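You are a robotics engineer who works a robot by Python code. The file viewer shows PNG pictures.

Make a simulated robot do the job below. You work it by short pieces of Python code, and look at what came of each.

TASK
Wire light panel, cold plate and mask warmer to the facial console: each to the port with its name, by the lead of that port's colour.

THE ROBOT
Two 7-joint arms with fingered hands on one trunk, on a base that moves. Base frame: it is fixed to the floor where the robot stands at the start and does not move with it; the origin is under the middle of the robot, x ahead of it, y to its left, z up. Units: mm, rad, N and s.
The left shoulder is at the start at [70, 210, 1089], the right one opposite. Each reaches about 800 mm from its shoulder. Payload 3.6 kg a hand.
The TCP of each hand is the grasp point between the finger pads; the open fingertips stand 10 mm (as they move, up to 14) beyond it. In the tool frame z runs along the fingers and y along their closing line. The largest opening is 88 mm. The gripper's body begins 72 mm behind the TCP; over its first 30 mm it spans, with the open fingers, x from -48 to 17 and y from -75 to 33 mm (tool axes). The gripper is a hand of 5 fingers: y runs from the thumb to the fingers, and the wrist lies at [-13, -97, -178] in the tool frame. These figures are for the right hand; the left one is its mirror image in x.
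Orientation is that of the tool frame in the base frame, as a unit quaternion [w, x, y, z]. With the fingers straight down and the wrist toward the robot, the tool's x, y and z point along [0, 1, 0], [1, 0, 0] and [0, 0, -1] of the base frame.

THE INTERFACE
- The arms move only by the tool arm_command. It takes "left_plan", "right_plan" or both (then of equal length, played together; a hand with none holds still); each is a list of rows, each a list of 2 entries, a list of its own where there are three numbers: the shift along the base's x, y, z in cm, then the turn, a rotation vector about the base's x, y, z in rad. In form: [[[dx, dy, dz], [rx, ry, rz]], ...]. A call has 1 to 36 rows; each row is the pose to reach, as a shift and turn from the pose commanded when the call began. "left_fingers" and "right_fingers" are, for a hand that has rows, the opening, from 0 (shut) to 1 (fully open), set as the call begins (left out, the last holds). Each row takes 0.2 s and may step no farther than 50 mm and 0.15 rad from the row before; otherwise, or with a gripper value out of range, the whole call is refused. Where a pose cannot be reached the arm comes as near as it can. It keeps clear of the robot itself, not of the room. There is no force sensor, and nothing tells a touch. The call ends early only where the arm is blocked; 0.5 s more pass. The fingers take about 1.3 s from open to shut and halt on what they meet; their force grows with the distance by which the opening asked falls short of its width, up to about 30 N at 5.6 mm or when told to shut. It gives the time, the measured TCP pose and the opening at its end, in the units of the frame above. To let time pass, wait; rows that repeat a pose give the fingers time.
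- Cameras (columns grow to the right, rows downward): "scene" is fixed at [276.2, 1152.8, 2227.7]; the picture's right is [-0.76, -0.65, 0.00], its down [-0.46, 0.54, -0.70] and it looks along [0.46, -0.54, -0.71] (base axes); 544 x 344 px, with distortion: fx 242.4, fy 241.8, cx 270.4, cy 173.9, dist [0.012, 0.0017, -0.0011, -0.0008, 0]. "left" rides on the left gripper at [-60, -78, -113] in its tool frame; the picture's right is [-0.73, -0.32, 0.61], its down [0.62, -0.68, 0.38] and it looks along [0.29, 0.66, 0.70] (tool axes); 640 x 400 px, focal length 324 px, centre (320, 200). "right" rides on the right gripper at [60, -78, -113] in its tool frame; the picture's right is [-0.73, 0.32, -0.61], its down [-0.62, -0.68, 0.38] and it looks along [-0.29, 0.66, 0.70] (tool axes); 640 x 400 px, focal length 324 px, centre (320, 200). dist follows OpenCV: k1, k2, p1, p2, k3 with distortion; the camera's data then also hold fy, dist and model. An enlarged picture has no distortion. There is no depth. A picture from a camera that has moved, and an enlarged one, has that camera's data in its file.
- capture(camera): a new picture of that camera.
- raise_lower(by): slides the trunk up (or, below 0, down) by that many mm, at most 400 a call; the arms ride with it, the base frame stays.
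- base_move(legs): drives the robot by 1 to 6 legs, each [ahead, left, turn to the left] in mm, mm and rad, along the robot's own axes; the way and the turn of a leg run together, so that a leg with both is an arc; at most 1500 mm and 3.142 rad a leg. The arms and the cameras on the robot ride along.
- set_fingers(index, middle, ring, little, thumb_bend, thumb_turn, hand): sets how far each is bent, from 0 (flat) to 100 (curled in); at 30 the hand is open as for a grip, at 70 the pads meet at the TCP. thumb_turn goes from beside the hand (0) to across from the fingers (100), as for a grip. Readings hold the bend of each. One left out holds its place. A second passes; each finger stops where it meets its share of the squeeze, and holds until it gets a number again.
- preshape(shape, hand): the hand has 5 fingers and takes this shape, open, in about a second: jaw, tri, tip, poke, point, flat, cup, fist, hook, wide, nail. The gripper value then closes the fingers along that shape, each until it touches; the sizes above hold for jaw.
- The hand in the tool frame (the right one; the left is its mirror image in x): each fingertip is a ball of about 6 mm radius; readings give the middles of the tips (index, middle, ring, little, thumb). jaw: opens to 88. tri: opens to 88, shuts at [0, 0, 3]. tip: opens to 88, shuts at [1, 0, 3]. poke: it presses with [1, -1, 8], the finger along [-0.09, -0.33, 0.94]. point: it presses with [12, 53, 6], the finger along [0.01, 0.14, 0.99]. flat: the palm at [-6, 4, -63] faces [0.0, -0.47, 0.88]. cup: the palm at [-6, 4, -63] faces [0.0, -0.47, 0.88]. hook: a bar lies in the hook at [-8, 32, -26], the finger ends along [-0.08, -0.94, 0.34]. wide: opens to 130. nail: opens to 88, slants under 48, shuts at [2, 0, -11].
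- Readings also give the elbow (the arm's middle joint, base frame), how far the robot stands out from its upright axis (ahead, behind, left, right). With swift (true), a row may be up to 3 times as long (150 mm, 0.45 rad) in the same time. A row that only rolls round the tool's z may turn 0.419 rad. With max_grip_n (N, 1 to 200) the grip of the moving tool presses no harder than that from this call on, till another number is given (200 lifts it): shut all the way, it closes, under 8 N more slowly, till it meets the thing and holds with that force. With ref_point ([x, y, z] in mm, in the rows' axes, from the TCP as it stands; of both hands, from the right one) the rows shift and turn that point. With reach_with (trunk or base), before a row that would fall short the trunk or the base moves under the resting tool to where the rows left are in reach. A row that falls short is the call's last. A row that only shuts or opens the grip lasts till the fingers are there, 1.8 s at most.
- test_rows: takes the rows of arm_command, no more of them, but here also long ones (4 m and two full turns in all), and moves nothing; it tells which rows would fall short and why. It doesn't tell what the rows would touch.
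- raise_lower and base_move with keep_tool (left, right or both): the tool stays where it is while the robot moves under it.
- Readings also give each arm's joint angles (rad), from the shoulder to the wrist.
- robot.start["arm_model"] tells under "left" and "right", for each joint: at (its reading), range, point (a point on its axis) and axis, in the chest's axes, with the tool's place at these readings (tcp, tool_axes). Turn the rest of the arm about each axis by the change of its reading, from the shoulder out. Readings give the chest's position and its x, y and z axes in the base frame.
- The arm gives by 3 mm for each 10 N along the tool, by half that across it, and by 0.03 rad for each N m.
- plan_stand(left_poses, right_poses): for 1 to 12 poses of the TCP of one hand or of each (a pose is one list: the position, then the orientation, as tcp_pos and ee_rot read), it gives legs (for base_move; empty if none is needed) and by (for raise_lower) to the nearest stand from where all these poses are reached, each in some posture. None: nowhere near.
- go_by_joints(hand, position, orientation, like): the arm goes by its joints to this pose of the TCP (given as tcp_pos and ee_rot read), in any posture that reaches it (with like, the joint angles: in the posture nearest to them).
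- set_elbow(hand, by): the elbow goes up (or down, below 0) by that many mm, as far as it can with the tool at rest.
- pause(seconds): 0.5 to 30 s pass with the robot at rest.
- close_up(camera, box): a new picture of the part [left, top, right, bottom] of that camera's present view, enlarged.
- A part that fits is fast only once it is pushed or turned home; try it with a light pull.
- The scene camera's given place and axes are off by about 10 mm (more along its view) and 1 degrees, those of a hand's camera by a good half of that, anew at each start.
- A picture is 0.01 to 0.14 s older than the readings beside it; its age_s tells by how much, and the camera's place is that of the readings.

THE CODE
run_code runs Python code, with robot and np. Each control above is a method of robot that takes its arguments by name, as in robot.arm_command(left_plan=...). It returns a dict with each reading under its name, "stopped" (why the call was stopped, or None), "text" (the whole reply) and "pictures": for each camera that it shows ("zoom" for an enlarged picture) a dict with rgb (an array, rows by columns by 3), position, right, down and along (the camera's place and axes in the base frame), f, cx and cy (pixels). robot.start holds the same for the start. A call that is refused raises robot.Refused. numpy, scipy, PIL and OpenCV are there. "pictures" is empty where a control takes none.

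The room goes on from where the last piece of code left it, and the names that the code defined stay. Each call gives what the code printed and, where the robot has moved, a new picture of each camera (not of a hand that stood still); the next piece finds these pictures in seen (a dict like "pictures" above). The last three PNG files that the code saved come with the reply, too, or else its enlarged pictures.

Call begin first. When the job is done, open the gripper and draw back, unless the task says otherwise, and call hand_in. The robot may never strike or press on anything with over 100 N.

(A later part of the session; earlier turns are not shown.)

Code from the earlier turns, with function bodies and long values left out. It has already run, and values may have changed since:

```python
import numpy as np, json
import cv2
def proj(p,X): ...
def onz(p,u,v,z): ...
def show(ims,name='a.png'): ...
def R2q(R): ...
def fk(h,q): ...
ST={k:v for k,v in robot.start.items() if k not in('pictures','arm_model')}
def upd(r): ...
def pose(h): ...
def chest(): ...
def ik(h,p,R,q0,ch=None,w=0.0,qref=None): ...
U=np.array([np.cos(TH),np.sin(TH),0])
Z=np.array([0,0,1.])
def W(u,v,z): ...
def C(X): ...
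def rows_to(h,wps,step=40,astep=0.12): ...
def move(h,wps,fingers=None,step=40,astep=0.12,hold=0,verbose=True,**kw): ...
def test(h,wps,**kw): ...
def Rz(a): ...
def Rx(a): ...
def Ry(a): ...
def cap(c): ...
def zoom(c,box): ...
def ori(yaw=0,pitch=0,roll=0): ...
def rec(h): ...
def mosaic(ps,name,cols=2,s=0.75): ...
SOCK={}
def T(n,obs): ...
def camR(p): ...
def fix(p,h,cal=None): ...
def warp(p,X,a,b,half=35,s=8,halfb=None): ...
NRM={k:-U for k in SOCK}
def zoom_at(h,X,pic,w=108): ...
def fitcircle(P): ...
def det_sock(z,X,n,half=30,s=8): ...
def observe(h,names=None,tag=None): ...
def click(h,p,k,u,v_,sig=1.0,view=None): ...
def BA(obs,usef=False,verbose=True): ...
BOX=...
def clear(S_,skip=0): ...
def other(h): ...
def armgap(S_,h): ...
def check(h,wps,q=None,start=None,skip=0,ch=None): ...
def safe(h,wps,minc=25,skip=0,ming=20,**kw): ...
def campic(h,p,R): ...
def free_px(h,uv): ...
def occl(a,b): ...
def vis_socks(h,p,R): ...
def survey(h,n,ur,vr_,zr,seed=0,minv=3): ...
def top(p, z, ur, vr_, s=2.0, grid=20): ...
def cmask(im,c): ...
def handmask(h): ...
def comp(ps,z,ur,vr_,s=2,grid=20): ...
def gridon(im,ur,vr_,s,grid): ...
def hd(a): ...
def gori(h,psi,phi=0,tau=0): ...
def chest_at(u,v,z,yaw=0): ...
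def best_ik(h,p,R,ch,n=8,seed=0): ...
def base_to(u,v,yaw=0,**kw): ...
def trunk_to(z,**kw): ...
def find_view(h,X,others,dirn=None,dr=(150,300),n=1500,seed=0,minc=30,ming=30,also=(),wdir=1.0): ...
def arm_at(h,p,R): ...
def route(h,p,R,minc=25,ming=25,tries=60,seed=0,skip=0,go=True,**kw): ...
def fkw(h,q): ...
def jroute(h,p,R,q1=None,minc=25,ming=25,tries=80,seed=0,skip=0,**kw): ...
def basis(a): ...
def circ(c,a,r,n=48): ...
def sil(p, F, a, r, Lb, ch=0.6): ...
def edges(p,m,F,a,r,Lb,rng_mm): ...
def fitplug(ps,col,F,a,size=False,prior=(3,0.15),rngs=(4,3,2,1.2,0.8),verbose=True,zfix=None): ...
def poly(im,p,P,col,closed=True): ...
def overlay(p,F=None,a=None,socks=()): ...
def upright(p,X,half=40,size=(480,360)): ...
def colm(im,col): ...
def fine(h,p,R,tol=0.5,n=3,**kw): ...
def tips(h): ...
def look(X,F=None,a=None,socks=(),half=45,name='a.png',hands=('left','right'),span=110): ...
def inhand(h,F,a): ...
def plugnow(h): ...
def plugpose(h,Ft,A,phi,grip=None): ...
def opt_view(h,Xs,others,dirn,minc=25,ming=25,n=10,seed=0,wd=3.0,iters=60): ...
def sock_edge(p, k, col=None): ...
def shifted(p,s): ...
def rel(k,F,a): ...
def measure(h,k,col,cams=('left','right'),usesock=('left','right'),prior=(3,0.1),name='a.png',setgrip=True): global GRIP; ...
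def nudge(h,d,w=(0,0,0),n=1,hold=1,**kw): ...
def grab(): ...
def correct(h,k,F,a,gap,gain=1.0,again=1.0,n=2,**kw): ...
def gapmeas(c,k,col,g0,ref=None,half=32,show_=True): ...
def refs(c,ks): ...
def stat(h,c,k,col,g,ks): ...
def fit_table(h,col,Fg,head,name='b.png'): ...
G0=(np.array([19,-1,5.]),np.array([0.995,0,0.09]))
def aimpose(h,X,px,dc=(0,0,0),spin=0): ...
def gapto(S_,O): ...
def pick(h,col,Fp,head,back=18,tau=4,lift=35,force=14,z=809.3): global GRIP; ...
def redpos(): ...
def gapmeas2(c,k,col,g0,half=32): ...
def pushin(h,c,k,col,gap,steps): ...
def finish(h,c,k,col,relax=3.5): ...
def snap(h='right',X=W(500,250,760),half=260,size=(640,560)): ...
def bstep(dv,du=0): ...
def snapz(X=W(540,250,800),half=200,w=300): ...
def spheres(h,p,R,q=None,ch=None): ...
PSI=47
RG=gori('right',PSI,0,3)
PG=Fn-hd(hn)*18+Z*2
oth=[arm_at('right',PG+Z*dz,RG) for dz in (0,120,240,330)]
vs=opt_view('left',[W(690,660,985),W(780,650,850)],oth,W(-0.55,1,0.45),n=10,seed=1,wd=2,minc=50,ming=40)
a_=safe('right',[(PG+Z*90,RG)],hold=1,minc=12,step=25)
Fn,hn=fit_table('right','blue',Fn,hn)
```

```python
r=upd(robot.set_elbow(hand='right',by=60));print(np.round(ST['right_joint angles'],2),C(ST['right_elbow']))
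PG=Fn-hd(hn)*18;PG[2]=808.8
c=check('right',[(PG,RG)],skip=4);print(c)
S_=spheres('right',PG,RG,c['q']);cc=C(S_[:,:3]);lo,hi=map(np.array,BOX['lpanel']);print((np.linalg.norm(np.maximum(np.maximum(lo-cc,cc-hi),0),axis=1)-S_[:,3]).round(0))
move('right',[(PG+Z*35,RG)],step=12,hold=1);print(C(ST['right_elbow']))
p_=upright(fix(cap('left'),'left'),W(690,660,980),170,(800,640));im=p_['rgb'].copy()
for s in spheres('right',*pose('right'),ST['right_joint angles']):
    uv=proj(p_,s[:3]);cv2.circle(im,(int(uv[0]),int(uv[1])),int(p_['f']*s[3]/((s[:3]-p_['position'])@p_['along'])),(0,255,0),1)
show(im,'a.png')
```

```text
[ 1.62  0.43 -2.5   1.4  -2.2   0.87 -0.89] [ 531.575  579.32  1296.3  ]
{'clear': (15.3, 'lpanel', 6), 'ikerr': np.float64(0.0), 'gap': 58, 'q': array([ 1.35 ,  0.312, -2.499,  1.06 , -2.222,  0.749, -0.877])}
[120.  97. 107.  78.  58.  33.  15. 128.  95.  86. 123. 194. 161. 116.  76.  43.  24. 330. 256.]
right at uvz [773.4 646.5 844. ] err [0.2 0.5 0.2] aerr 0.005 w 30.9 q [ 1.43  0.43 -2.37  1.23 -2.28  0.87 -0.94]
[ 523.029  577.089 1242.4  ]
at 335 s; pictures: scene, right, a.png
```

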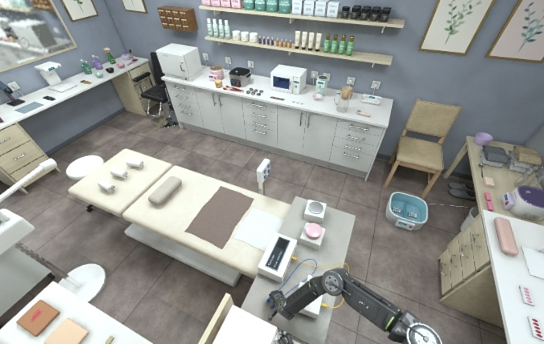

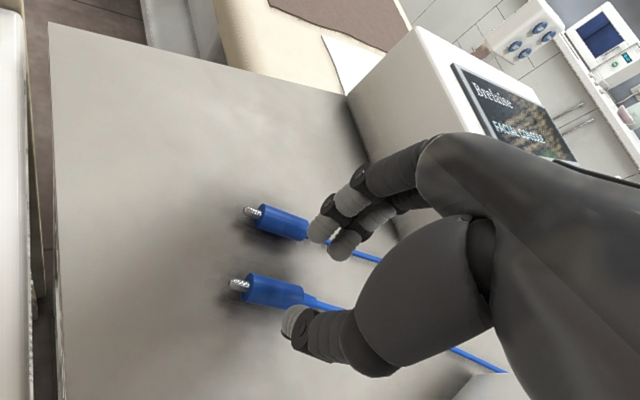

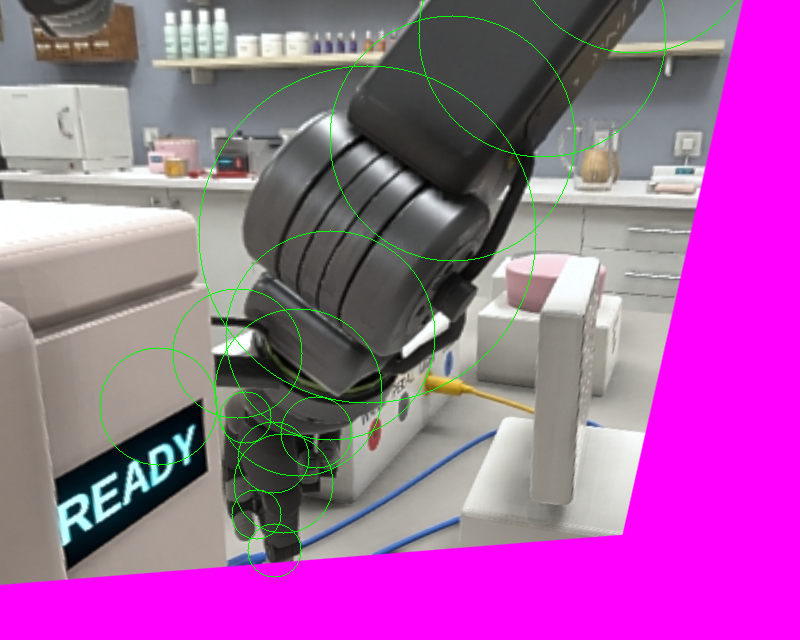

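```python
import contextlib,copy
@contextlib.contextmanager
def asif(u,v,z=None,**arms):
    old=copy.deepcopy(ST);x,y,a=ST['robot x, y, heading'];d=W(u,v,0)-np.array([x,y,0]);d[2]=0 if z is None else z-ST['chest position'][2]
    for kk in('chest position','left_tcp_pos','right_tcp_pos'): ST[kk]=list(np.array(ST[kk])+d)
    for h,(p,R,q) in arms.items(): ST[h+'_tcp_pos']=list(p);ST[h+'_ee_rot']=R2q(R);ST[h+'_joint angles']=list(q)
    try: yield d
    finally: ST.clear();ST.update(old)
k='cCOLD';A=-NRM[k]
up=(W(735,640,1085),gori('right',40,10,3));c=check('right',[(PG,RG),(PG+Z*200,RG),up],skip=4);print('up',c);qup=c['q']
for st in [(180,440,1310),(180,500,1310),(180,560,1310),(180,500,1260)]:
  with asif(*st) as d:
    for phi in (10,16):
        pre=plugpose('right',SOCK[k]-A*55,A,phi,G0);fin=plugpose('right',SOCK[k],A,phi,G0)
        c=check('right',[(W(700,320,950),gori('right',20,phi,4)),pre,fin],q=qup,start=(up[0]+d,up[1]),skip=4)
        S_=spheres('right',*fin,c['q']);b=dict(BOX);BOX.clear();BOX.update({k_:b[k_] for k_ in('warmer','pot')});c1=clear(S_);BOX.clear();BOX.update(b)
        print(st,phi,c['q'].round(2),c['ikerr'],c['gap'],c1,clear(S_,11))
```

```text
up {'clear': (15.3, 'lpanel', 6), 'ikerr': np.float64(0.0), 'gap': 45, 'q': array([ 1.863,  0.806, -2.051,  1.731, -1.895,  1.345, -1.263])}
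(180, 440, 1310) 10 [ 1.22  0.08 -2.04  0.77 -1.88  1.28 -0.63] 0.0 -71 (16.5, 'warmer', 2) (116.3, 'lpanel', 16)
(180, 440, 1310) 16 [ 1.22  0.17 -1.97  0.85 -1.89  1.22 -0.64] 0.0 -70 (12.7, 'warmer', 2) (128.4, 'pot', 16)
(180, 500, 1310) 10 [ 1.24  0.25 -2.03  0.9  -1.93  1.24 -0.64] 0.0 -30 (16.5, 'warmer', 2) (115.5, 'lpanel', 16)
(180, 500, 1310) 16 [ 1.25  0.31 -2.01  0.95 -1.88  1.17 -0.68] 0.0 -10 (12.7, 'warmer', 2) (131.0, 'pot', 16)
(180, 560, 1310) 10 [ 1.26  0.38 -2.04  0.95 -1.95  1.19 -0.7 ] 0.0 30 (16.5, 'warmer', 2) (113.0, 'lpanel', 16)
(180, 560, 1310) 16 [ 1.26  0.43 -2.03  0.98 -1.88  1.11 -0.75] 0.0 50 (12.7, 'warmer', 2) (131.6, 'lpanel', 16)
(180, 500, 1260) 10 [ 1.4   0.31 -2.11  1.09 -1.84  1.29 -0.58] 0.0 -30 (16.5, 'warmer', 2) (118.0, 'lpanel', 16)
(180, 500, 1260) 16 [ 1.37  0.39 -2.02  1.13 -1.85  1.25 -0.63] 0.0 -9 (12.7, 'warmer', 2) (127.2, 'pot', 16)
at 335 s; pictures: none, as the robot has not moved
```

```python
PHI=13;STAND=(180,560,1310)
with asif(*STAND) as d:
    pre=plugpose('right',SOCK[k]-A*55,A,PHI,G0);fin=plugpose('right',SOCK[k],A,PHI,G0);mid=(W(700,320,950),gori('right',20,PHI,4))
    c=check('right',[mid,pre],q=qup,start=(up[0]+d,up[1]),skip=4);qpre=c['q'];qfin,_=ik('right',*fin,qpre);qmid,_=ik('right',*mid,qpre)
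    oth=[spheres('right',*pre,qpre),spheres('right',*fin,qfin),spheres('right',*mid,qmid)]
    ST['left_joint angles']=[0.9,0.6,-1.2,1.6,0.6,-0.6,0.4]
    vs=opt_view('left',[SOCK[k]-A*8,SOCK[k]-A*45,SOCK[k]-A*90],oth,W(-0.35,1,0.55),n=8,seed=0,wd=3)
    for c_ in vs[:4]: print([proj(campic('left',c_[1],c_[2]),X).round(0) for X in [SOCK[k],SOCK[k]-A*90]])
    dd=d.copy()
```

```text
1.22 tcp [741. 545. 948.] cam [ 624.  583. 1034.] [ 0.82  0.48 -1.24  1.54  0.66 -0.52  0.43] (29.0, 'lpanel', 5)
1.31 tcp [741. 525. 978.] cam [ 614.  573. 1042.] [ 0.74  0.42 -1.09  1.62  0.59 -0.62  0.07] (36.6, 'lpanel', 3)
1.34 tcp [ 663.  487. 1047.] cam [ 725.  623. 1048.] [ 0.8   0.46 -1.08  1.51  2.01 -0.97  2.76] (29.0, 'lpanel', 10)
1.56 tcp [730. 611. 968.] cam [ 614.  653. 1054.] [ 0.71  0.67 -1.08  1.67  0.9  -0.48  0.26] (29.0, 'lpanel', 3)
[array([476., 120.]), array([589.,  96.])]
[array([469., 136.]), array([569.,  86.])]
[array([589.,  87.]), array([476.,  87.])]
[array([502., 122.]), array([605., 108.])]
at 335 s; pictures: none, as the robot has not moved
```

```python
OBSV=vs[1];pL=OBSV[1]-dd+Z*135
oth=np.vstack([arm_at('right',PG+Z*dz,RG) for dz in (0,100,200)]+[spheres('right',*up,qup)])
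print(gapto(spheres('left',pL,OBSV[2]),oth))
a_=safe('left',[(pL,OBSV[2])],minc=40,hold=1)
print(check('right',[(PG,RG),(PG+Z*200,RG),up],skip=4))
def own(h,half=30):
    F,a=plugnow(h);full=fix(cap(h),h);z=zoom_at(h,F-a*8,full,150);return z
if a_:
    move('right',[(PG+Z*12,RG)],hold=1,verbose=False);move('right',[(PG,RG)],step=6,hold=1);print(tips('right')[[0,1,4]])
    nudge('right',[0,0,0],hold=8,right_fingers=0.0,max_grip_n=7);print('w',ST['right_width'],np.array(ST['right_fingertips'])[[0,1,4]])
    GRIP=(np.array([18,-1,4.]),np.array([0.998,0,0.06]));z1=own('right')
    nudge('right',Z*30,n=4);z2=own('right');F,a=plugnow('right')
    mosaic([z1['rgb'],overlay(z2,F,a)],'a.png',s=1)
```

```text
73.0
left at uvz [ 733.2  858.  1105.8] err [ 0.5 -0.9  0.8] aerr 0.005 w 22.8 q [ 1.7   0.5  -1.95  1.83  0.54 -0.47  1.05]
{'clear': (15.3, 'lpanel', 6), 'ikerr': np.float64(0.0), 'gap': 72, 'q': array([ 1.834,  0.817, -2.015,  1.735, -1.916,  1.362, -1.266])}
right at uvz [773.2 645.7 808.6] err [ 0.3 -0.3 -0.2] aerr 0.006 w 31.2 q [ 1.25  0.42 -2.21  1.08 -2.38  0.87 -1.01]
[[793.7 636.4 806.3]
 [783.8 625.9 805. ]
 [756.1 660.8 806.8]]
w 11.5 [[  7.3   9.9   2.7]
 [ -7.5  10.8   2.1]
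 [  0.  -11.8   2.1]]
at 343 s; pictures: scene, right, left, a.png
```

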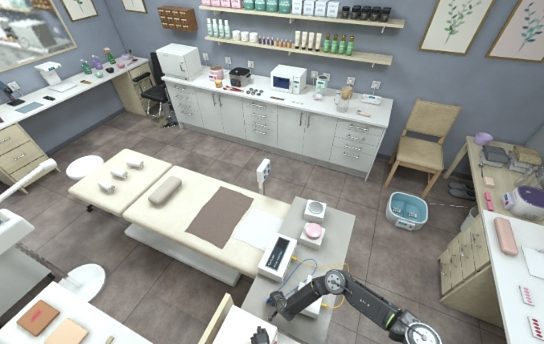

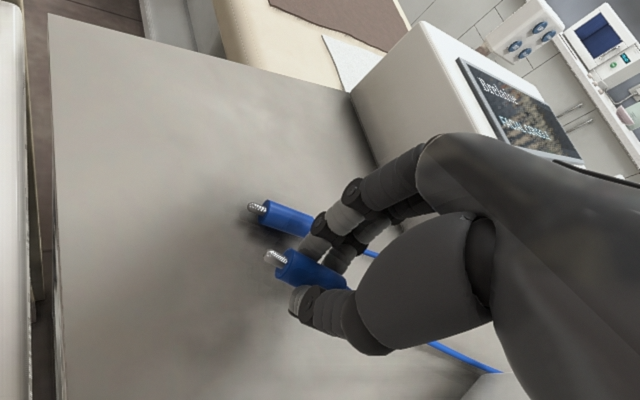

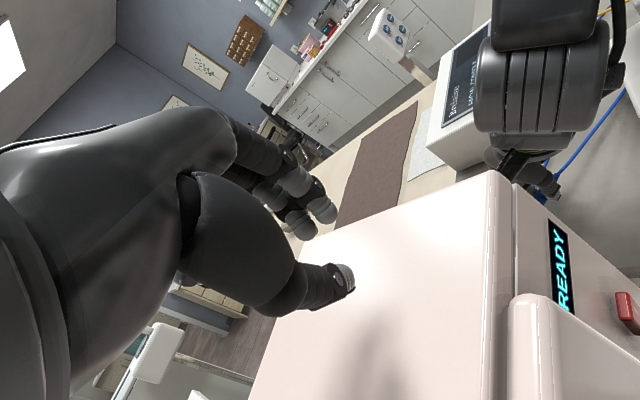

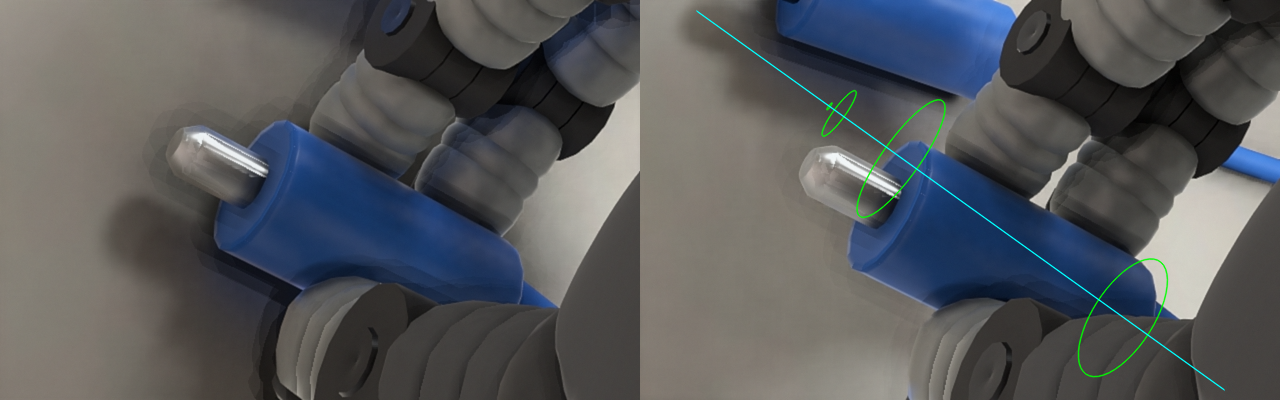

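```python
nudge('right',-Z*30,n=4)
nudge('right',[0,0,0],hold=2,right_fingers=0.22)
nudge('right',-pose('right')[1][:,0]*0.8,hold=7,right_fingers=0.0,max_grip_n=15);print('w',ST['right_width'],np.array(ST['right_fingertips'])[[0,1,4]]);z1=own('right');F,a=plugnow('right');i1=overlay(z1,F,a)
nudge('right',[0,0,0],hold=2,max_grip_n=8)
nudge('right',Z*30,n=4);z2=own('right');F,a=plugnow('right');print('w',ST['right_width'],np.array(ST['right_fingertips'])[[0,1,4]])
mosaic([i1,overlay(z2,F,a)],'a.png',s=1)
```

```text
w 7.0 [[  7.4   9.1   4. ]
 [ -8.1  10.9   2.9]
 [ -0.1 -11.5   3. ]]
w 8.0 [[  6.9   9.7   3.7]
 [ -8.1  10.9   2.9]
 [ -1.7 -11.4   2.4]]
at 350 s; pictures: scene, a.png
```

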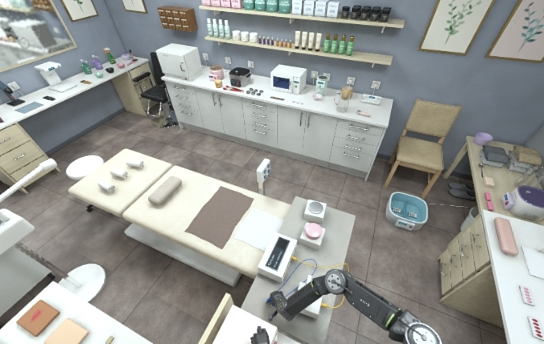

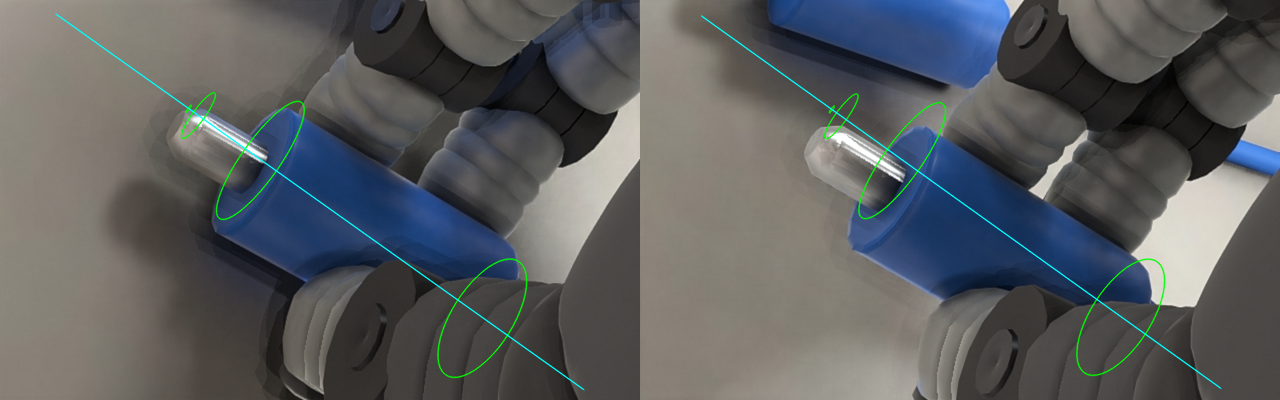

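```python
GRIP=(np.array([18,-2.5,4.]),np.array([0.997,-0.05,0.05]))
ims=[]
move('right',[(PG+Z*200,RG),up],step=30,hold=0);ims.append(own('right')['rgb'])
base_to(*STAND[:2]);ims.append(own('right')['rgb'])
pre=plugpose('right',SOCK[k]-A*55,A,PHI)
rowsR=rows_to('right',[mid,pre],step=22,astep=0.08);rowsL=rows_to('left',[(OBSV[1],OBSV[2])],step=15)
n=max(len(rowsR),len(rowsL))+1;rowsR+=[rowsR[-1]]*(n-len(rowsR));rowsL+=[rowsL[-1]]*(n-len(rowsL))
if ST['right_width']>5:
    upd(robot.arm_command(right_plan=rowsR,left_plan=rowsL));print(C(pose('right')[0]),C(pose('left')[0]),ST['right_width'],ST['time_s'])
    ims.append(own('right')['rgb'])
mosaic(ims,'b.png',cols=3,s=0.6)
```

```text
right at uvz [ 734.9  639.1 1085.8] err [ 0.2 -0.9  0.8] aerr 0.005 w 7.6 q [ 1.93  0.79 -2.14  1.74 -1.86  1.3  -1.25]
base [180.9 564.2   0. ] 0.5 L [ 743.  525. 1106.] R [ 746.  307. 1085.]
[709.696 311.654 842.5  ] [741.081 526.319 978.3  ] 7.2 359.1
at 359 s; pictures: scene, right, left, b.png
```

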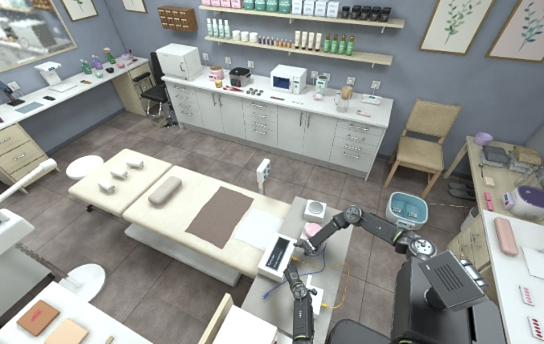

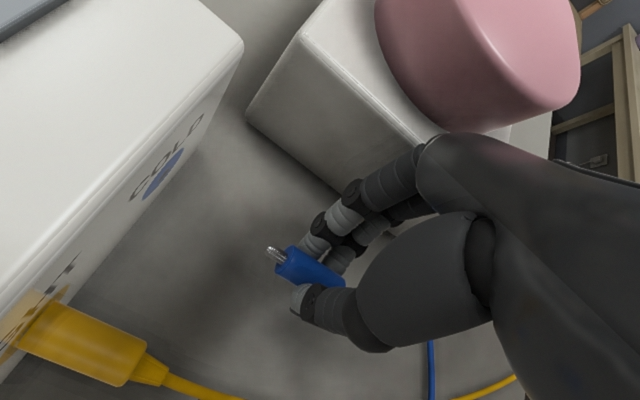

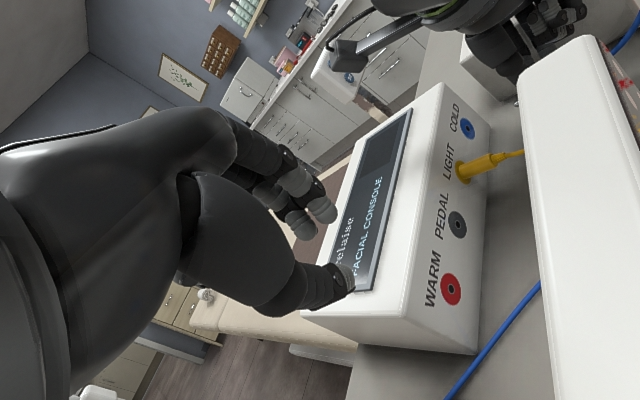

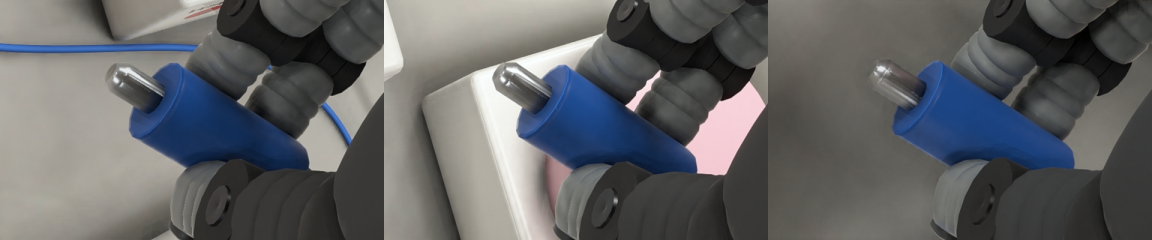

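```python
pL,RL=pose('left');print(gapto(spheres('left',pL+U*38,RL),np.vstack([spheres('right',*pre,qpre),spheres('right',*fin,qfin)])),clear(spheres('left',pL+U*38+Z*5,RL)))
upd(robot.arm_command(left_plan=[[((U*38+Z*5)/10*s).tolist(),[0,0,0]] for s in (0.5,1,1)]))
nudge('right',[0,0,0],hold=2,max_grip_n=17)
SHIFT={'left':np.zeros(3),'right':np.zeros(3)}
F,a,ps=measure('right',k,'blue',prior=(3,0.06))
```

```text
82.2 (42.3, 'lpanel', 7)
left socket shift [-0.17  0.19 -0.36] q 1.0
right socket shift [-1.68 -0.15 -0.13] q 0.99
plug F [727.9 314.9 839.7] head 5.4 elev 3.4 r,L 7.0 30.0 n [43, 38] med 0.1 inl 0.73
gap 58.2 face lat 2.85 up 0.25 | tip lat 3.55 up 0.78 | yaw 4.4 elev 3.4
in hand F [17.9 -3.3  4.4] a [ 0.99  -0.139  0.011]
at 361 s; pictures: scene, left, a.png
```

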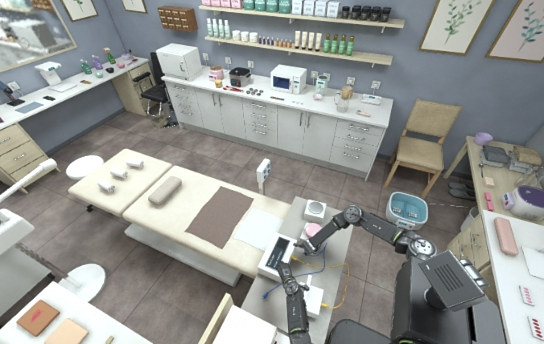

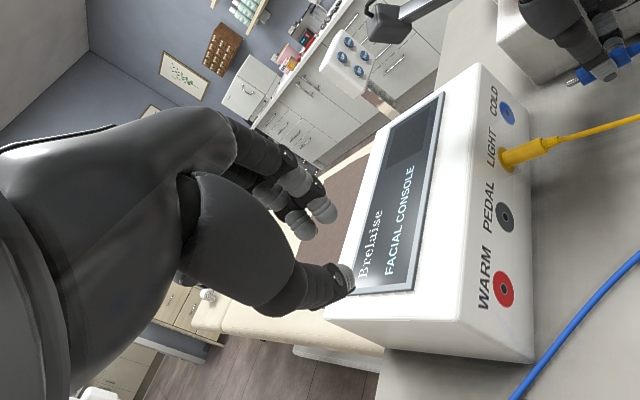

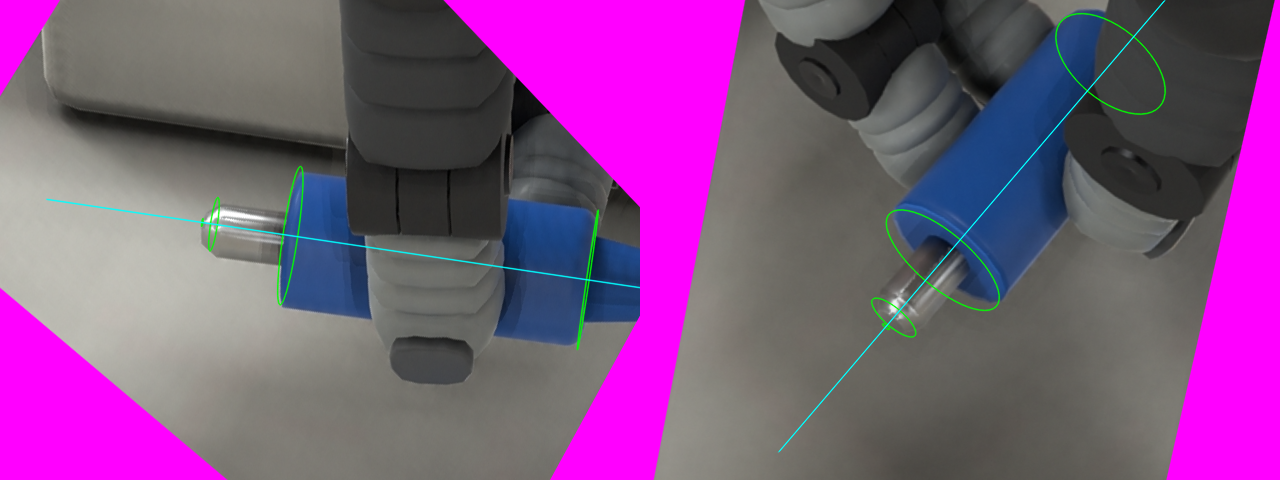

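```python
def colm(im,col):
    a=im.astype(np.float32)+6;r,g,b=a[...,0],a[...,1],a[...,2];s=r+g+b
    if col=='yellow': return np.clip(((np.minimum(r,g*1.3)-b)/s-0.12)/0.2,0,1)*np.clip((r-45)/45,0,1)
    if col=='blue': return np.clip(((b-r)/s-0.03)/0.17,0,1)*np.clip((b-30)/36,0,1)
    if col=='red': return np.clip(((r-g)/s-0.06)/0.2,0,1)*np.clip((r-35)/40,0,1)
a2=a.copy();a2[2]-=0.04
correct('right',k,F,a2,20,again=0.9)
F,a,ps=measure('right',k,'blue',usesock=('left',),prior=(3,0.06))
```

```text
left socket shift [-0.17  0.22 -0.4 ] q 1.0
plug F [767.3 313.1 839.7] head 1.6 elev 1.3 r,L 7.0 30.0 n [41, 34] med 0.08 inl 0.81
gap 18.8 face lat 0.37 up 0.25 | tip lat 0.46 up 0.45 | yaw 0.6 elev 1.3
in hand F [17.  -4.6  4. ] a [ 0.99  -0.138  0.03 ]
at 362 s; pictures: scene, right, a.png
```

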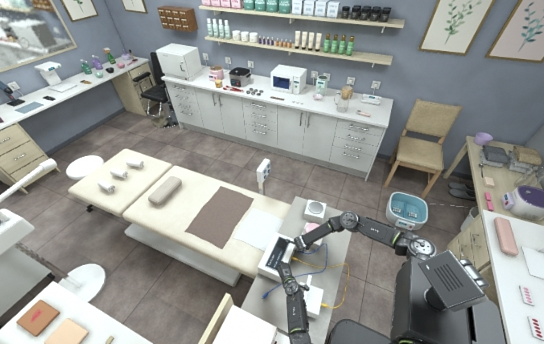

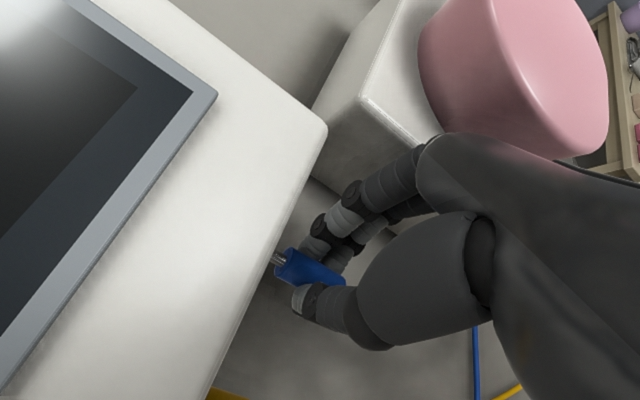

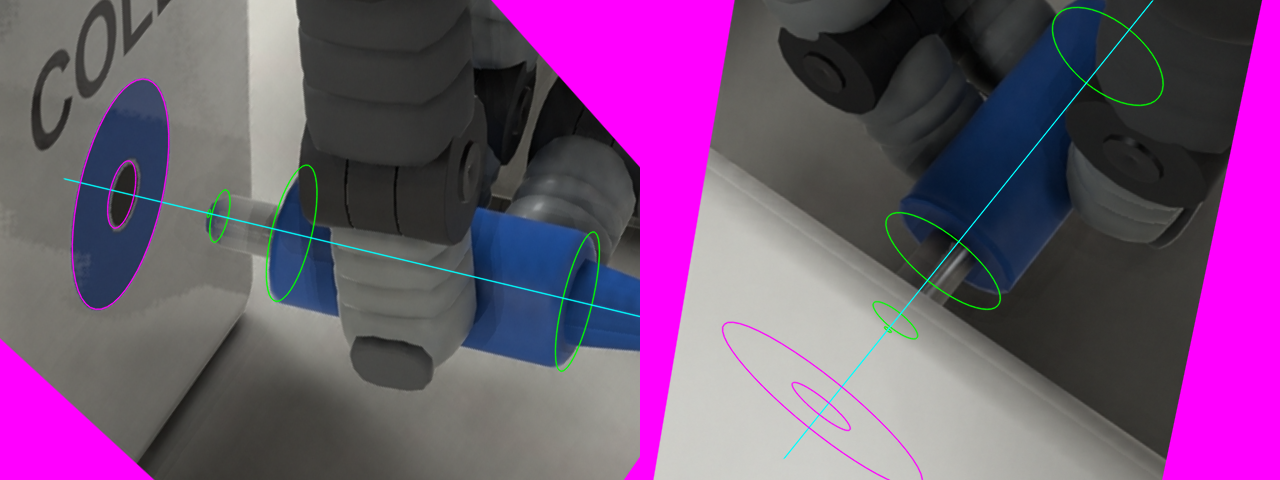

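```python
p0,R0=pose('right')
print(pushin('right','left',k,'blue',18.8,[12.5,4,3,2,2,2]))
```

```text
step 12.5 tcp 11.9 gap 7.6 (raw 7.6) off -0.07 tilt -0.4 | socket moved along -0.0 across 0.1 q 0.93
step 4 tcp 14.8 gap 5.3 (raw 6.3) off 0.01 tilt -1.2 | socket moved along -0.9 across -0.3 q 0.74
step 3 tcp 17.1 gap 3.9 (raw 4.8) off -0.01 tilt -1.7 | socket moved along -0.9 across -0.4 q 0.61
step 2 tcp 18.4 gap 0.9 (raw 1.8) off 0.13 tilt -1.2 | socket moved along -0.9 across -0.7 q 0.53
step 2 tcp 21.6 gap -0.2 (raw 0.8) off 0.18 tilt -1.7 | socket moved along -1.0 across -0.8 q 0.49
(np.float64(0.7889787602223205), np.float64(-0.9755197487683775))
at 367 s; pictures: scene, right, a.png
```

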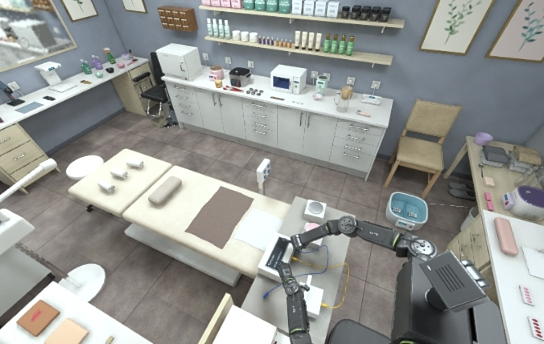

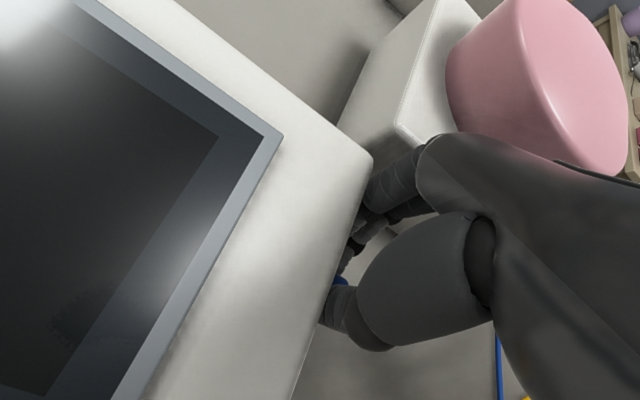

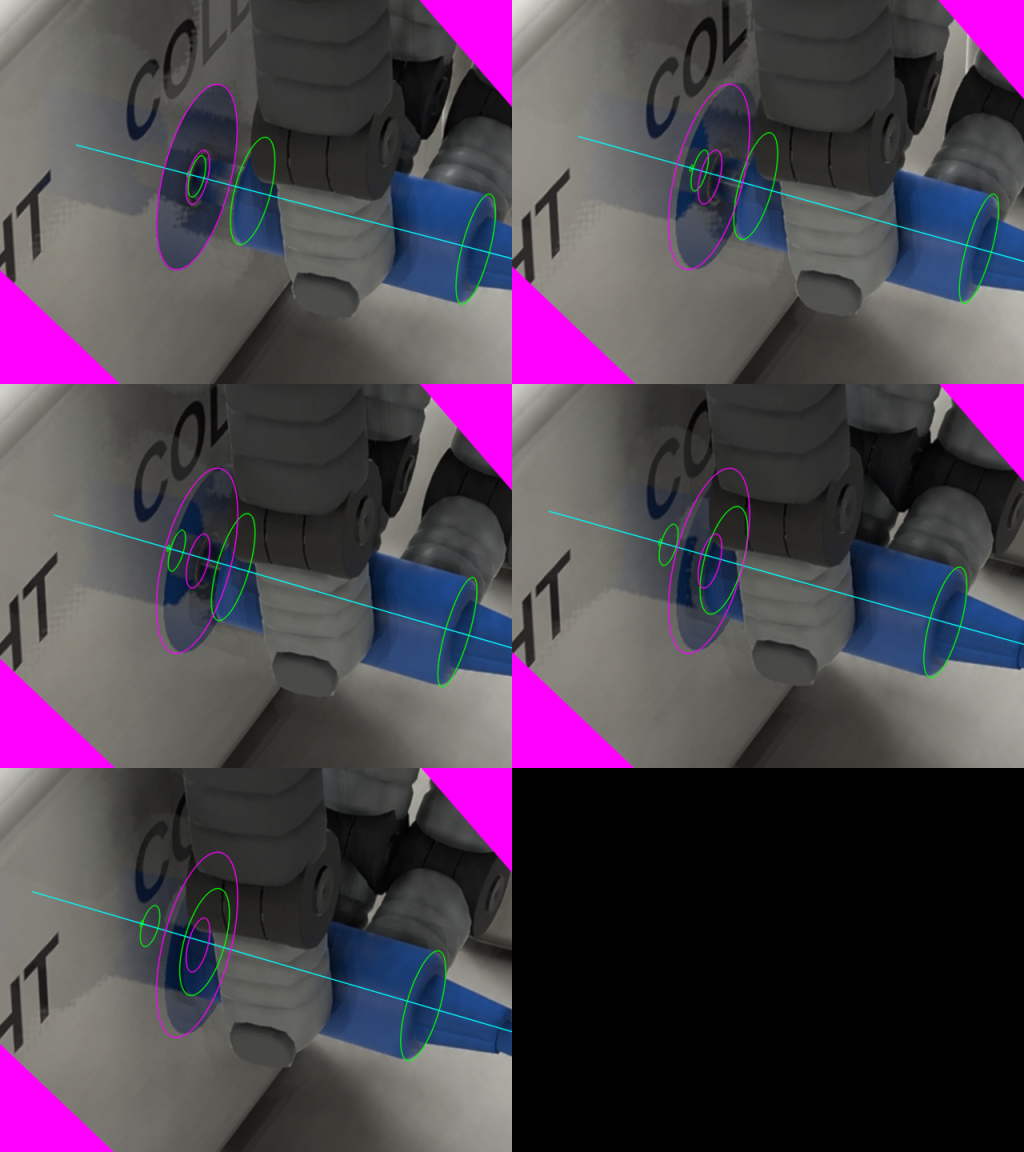

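```python
print(finish('right','left',k,'blue',relax=4.5))
show(zoom('scene',[250,215,370,330])['rgb'],'b.png')
```

```text
pulled; tcp 15.7 gap -2.7 (raw -0.5) off -0.60 tilt -4.8 | socket moved along -2.1 across 0.3 q 0.64
right at uvz [742.1 301.4 911.4] err [-0.8 -2.3  0.6] aerr 0.002 w 24.4 q [ 1.49  0.55 -2.13  1.28 -1.76  1.3  -0.59]
gap -3.6 (raw -2.7) off -0.79 tilt -2.4 | socket moved along -0.9 across 0.7 q 0.79
True
at 375 s; pictures: scene, right, a.png, b.png
```

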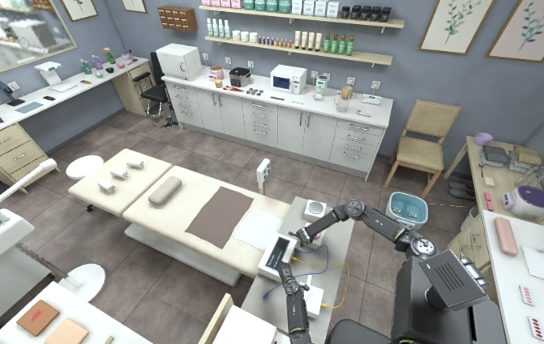

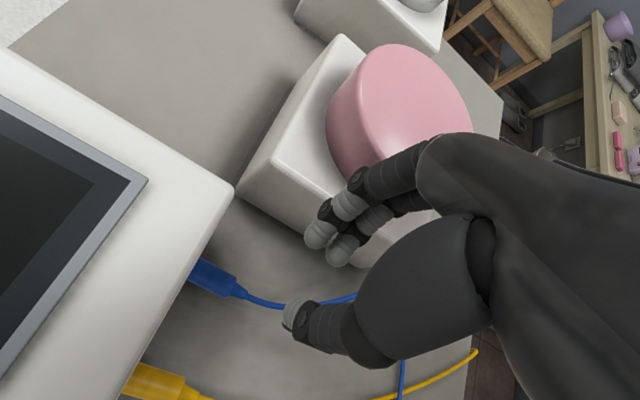

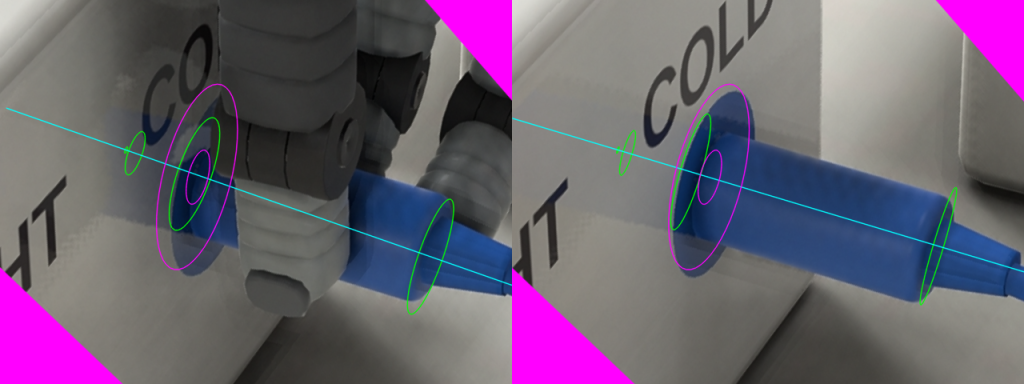

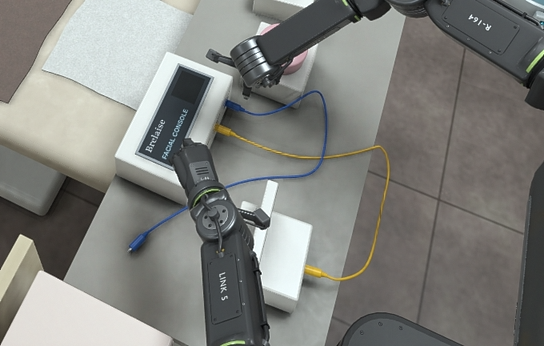

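```python
def seat(c,k,half=30,w=None):
    A=-NRM[k];full=fix(cap(c),c);X=SOCK[k]-A*14;D=np.linalg.norm(X-full['position']);z=zoom_at(c,X,full,w or int(np.clip(324*85/D,108,300)))
    if z is None: return np.zeros((480,640,3),np.uint8)
    s,q=sock_edge(z,k);print(c,k,'shift',C(s).round(1),round(q,2));z=shifted(z,s if q>0.35 else 0)
    return overlay(upright(z,X,half,(640,480)),SOCK[k],A,[k])
ims=[seat('left','cCOLD'),seat('left','cLIGHT')];mosaic(ims,'a.png',s=0.9)
pL,RL=pose('left')
a_=safe('left',[(pL+Z*130-U*30,RL)],hold=0)
b_=safe('right',[(W(735,305,1085),gori('right',40,10,3))],skip=0,minc=15,fingers=0.33)
if a_ and b_: base_to(172,895)
```

```text
left cCOLD shift [0.6 0.  0.4] 0.79
left cLIGHT shift [ 0.3 -0.2  0.4] 0.75
left at uvz [ 746.8  525.2 1113.7] err [-0.8 -1.   0.6] aerr 0.003 w 22.8 q [ 1.75  0.49 -1.98  1.81  0.56 -0.44  1.08]
right at uvz [ 733.5  307.3 1085.7] err [-2.1  1.8  0.7] aerr 0.005 w 28.7 q [ 1.99  0.8  -2.21  1.79 -1.84  1.27 -1.22]
base [175.6 893.    0. ] 0.4 L [ 739.  857. 1113.] R [ 725.  637. 1086.]
at 381 s; pictures: scene, right, left, a.png
```

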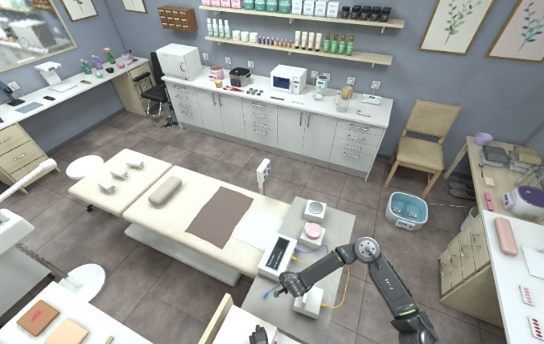

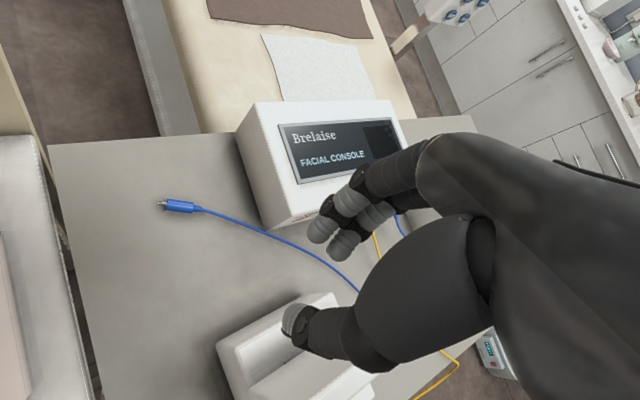

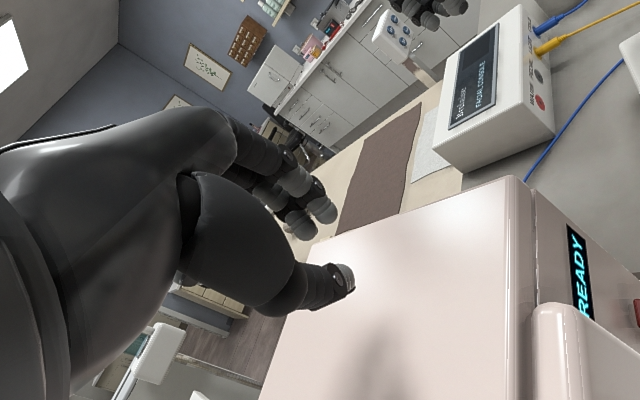

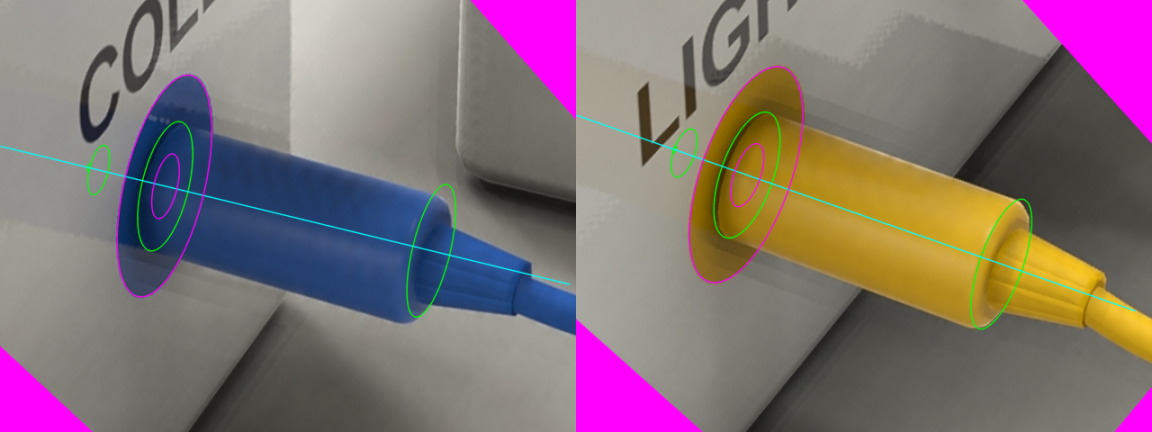

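```python
fr=fix(cap('right'),'right');print(C(onz(fr,167,205,807)))
Fb,hb=fit_table('right','blue',onz(fr,167,205,807),66)
PSI=hb-15;RG=gori('right',PSI,0,4);PG=Fb-hd(hb)*19;PG[2]=808.8
c=check('right',[(PG+Z*200,RG),(PG,RG)],skip=4);print(c)
c=check('right',[(PG+Z*200,RG),up],q=c['q'],start=(PG,RG),skip=4);qup=c['q'];print(c)
k='dCOLD';A=-NRM[k];PHI=28;SOCK[k]=SOCK[k]+W(1.5,-0.5,-2)
for st in [(150,150,1310),(150,230,1310),(120,200,1310)]:
  with asif(*st) as d:
    pre=plugpose('right',SOCK[k]-A*55,A,PHI,G0);fin=plugpose('right',SOCK[k],A,PHI,G0)
    way=(W(600,640+C(d)[1],1000),gori('right',30,20,4))
    c=check('right',[way,pre],q=qup,start=(up[0]+d,up[1]),skip=4);qfin,e=ik('right',*fin,c['q']);print(st,c,qfin.round(2),e)
```

```text
[843.144 636.223 807.   ]
plug F [844.2 636.6 807. ] head 69.3 elev -0.0 r,L 7.0 30.0 n [68] med 0.11 inl 0.88
{'clear': (22.2, 'lpanel', 15), 'ikerr': np.float64(0.0), 'gap': 103, 'q': array([ 1.181,  0.283, -2.222,  0.586, -2.045,  0.565, -1.491])}
{'clear': (37.6, 'console', 9), 'ikerr': np.float64(0.0), 'gap': 102, 'q': array([ 1.878,  0.803, -2.063,  1.736, -1.886,  1.343, -1.258])}
(150, 150, 1310) {'clear': (47.9, 'cold', 10), 'ikerr': np.float64(0.0), 'gap': 103, 'q': array([ 1.304,  0.651, -2.088,  1.598, -2.038,  1.014, -0.449])} [ 1.29  0.54 -2.03  1.34 -1.9   1.   -0.63] 1.2295020982580477e-05
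(150, 230, 1310) {'clear': (47.9, 'cold', 10), 'ikerr': np.float64(0.0), 'gap': 103, 'q': array([ 1.332,  0.819, -2.131,  1.586, -2.011,  0.92 , -0.619])} [ 1.31  0.69 -2.07  1.34 -1.86  0.92 -0.79] 1.3188590524343353e-05
(120, 200, 1310) {'clear': (47.9, 'cold', 10), 'ikerr': np.float64(0.0), 'gap': 104, 'q': array([ 1.318,  0.701, -2.091,  1.467, -1.942,  0.945, -0.65 ])} [ 1.28  0.56 -2.02  1.18 -1.8   0.95 -0.85] 1.5416411329448546e-05
at 381 s; pictures: b.png
```

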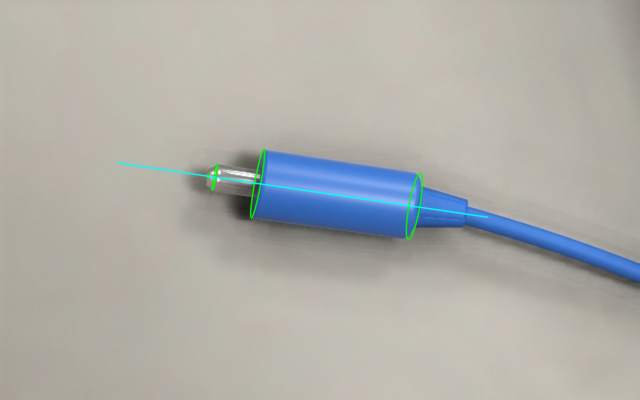

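```python
STAND=(150,180,1310)
with asif(*STAND) as d:
    pre=plugpose('right',SOCK[k]-A*55,A,PHI,G0);fin=plugpose('right',SOCK[k],A,PHI,G0);way=(W(600,640+C(d)[1],1000),gori('right',30,20,4))
    c=check('right',[way,pre],q=qup,start=(up[0]+d,up[1]),skip=4);qpre=c['q'];qfin,_=ik('right',*fin,qpre);qway,_=ik('right',*way,qpre)
    cabB=np.array([[*W(u_,v_,z_),35] for u_,v_,z_ in [(560,-20,830),(520,30,820),(530,100,810),(560,170,810),(580,240,810)]])
    oth=[spheres('right',*pre,qpre),spheres('right',*fin,qfin),spheres('right',*way,qway),cabB]
    vs=opt_view('left',[SOCK[k]-A*8,SOCK[k]-A*45,SOCK[k]-A*90],oth,W(-0.6,1,0.45),n=10,seed=0,wd=3)
    for c_ in vs[:4]: print([proj(campic('left',c_[1],c_[2]),X).round(0) for X in [SOCK[k],SOCK[k]-A*90]],occl(c_[3],SOCK[k]-A*8))
    dd=d.copy();print(C(pose('left')[0]),ST['left_joint angles'])
```

```text
0.57 tcp [658.  64. 941.] cam [548. 166. 932.] [ 0.65  0.33 -1.29  1.5   0.18 -0.1  -0.3 ] (34.5, 'pot', 3)
0.57 tcp [528.  41. 913.] cam [577. 178. 947.] [ 1.    0.36 -1.94  1.6   2.28 -0.06  2.31] (72.8, 'pot', 7)
0.59 tcp [649.  61. 949.] cam [553. 174. 927.] [ 0.64  0.35 -1.29  1.51  1.2  -0.05 -1.5 ] (41.9, 'pot', 3)
0.8 tcp [518.  96. 904.] cam [584. 214. 968.] [ 0.4   0.46 -1.08  1.68  1.32 -0.81  2.39] (66.2, 'table', 2)
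[array([472., 213.]), array([506.,  79.])] False
[array([643., 126.]), array([467., 165.])] False
[array([489., 217.]), array([493.,  82.])] False
[array([635., 114.]), array([494., 188.])] False
[ 713.391  143.598 1123.4  ] [1.759, 0.487, -1.988, 1.808, 0.572, -0.433, 1.077]
at 381 s; pictures: none, as the robot has not moved
```

```python
OBSV=(vs[0][1]+W(-15,30,10),vs[0][2])
with asif(*STAND,right=(way[0],way[1],qway)): print(check('left',[(OBSV[0]+Z*150,OBSV[1]),OBSV]))
PSI=56;RG=gori('right',PSI,0,4)
a_=safe('right',[(PG+Z*230,RG),(PG+Z*70,RG)],hold=1,minc=15,step=30)
r=upd(robot.set_elbow(hand='right',by=40))
Fb,hb=fit_table('right','blue',Fb,hb);PG=Fb-hd(hb)*19;PG[2]=808.8
c=check('right',[(PG,RG)],skip=4);print(c,C(ST['right_elbow']))
if c['clear'][0]>12:
    move('right',[(PG+Z*14,RG)],step=15,hold=1,verbose=False);move('right',[(PG,RG)],step=6,hold=1);print(tips('right')[[0,1,4]])
    nudge('right',[0,0,0],hold=7,right_fingers=0.0,max_grip_n=15);print('w',ST['right_width'],np.array(ST['right_fingertips'])[[0,1,4]])
    GRIP=(np.array([18.5,-2,4.]),np.array([0.997,-0.04,0.06]));z1=own('right');F,a=plugnow('right');i1=overlay(z1,F,a)
    nudge('right',[0,0,0],hold=1,max_grip_n=8)
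    nudge('right',Z*30,n=4);z2=own('right');F,a=plugnow('right')
    mosaic([i1,overlay(z2,F,a)],'a.png',s=1)
```

```text
{'clear': (28.4, 'pot', 1), 'ikerr': np.float64(0.0), 'gap': 66, 'q': array([ 0.844,  0.474, -1.579,  1.642, -0.885, -0.217,  0.979])}
right at uvz [839.4 617.8 878.6] err [ 2.1 -0.5 -0.2] aerr 0.007 w 28.8 q [ 1.39  0.48 -2.18  1.   -2.18  0.71 -1.41]
plug F [842.6 638.  805. ] head 69.3 elev -0.0 r,L 7.0 30.0 n [62] med 0.04 inl 1.0
{'clear': (24.4, 'lpanel', 16), 'ikerr': np.float64(0.0), 'gap': 144, 'q': array([ 1.226,  0.237, -2.472,  0.588, -1.871,  0.476, -1.446])} [ 535.544  593.162 1258.9  ]
right at uvz [835.9 619.2 810.5] err [ 0.2 -1.   1.7] aerr 0.003 w 28.9 q [ 1.2   0.33 -2.19  0.66 -2.12  0.57 -1.47]
[[857.7 613.1 808.2]
 [849.1 602.2 807. ]
 [818.5 631.3 808. ]]
w 10.3 [[ 7.5 10.8  2.7]
 [-7.  11.7  1.9]
 [-0.3 -9.7  1.6]]
at 391 s; pictures: scene, right, b.png, a.png
```

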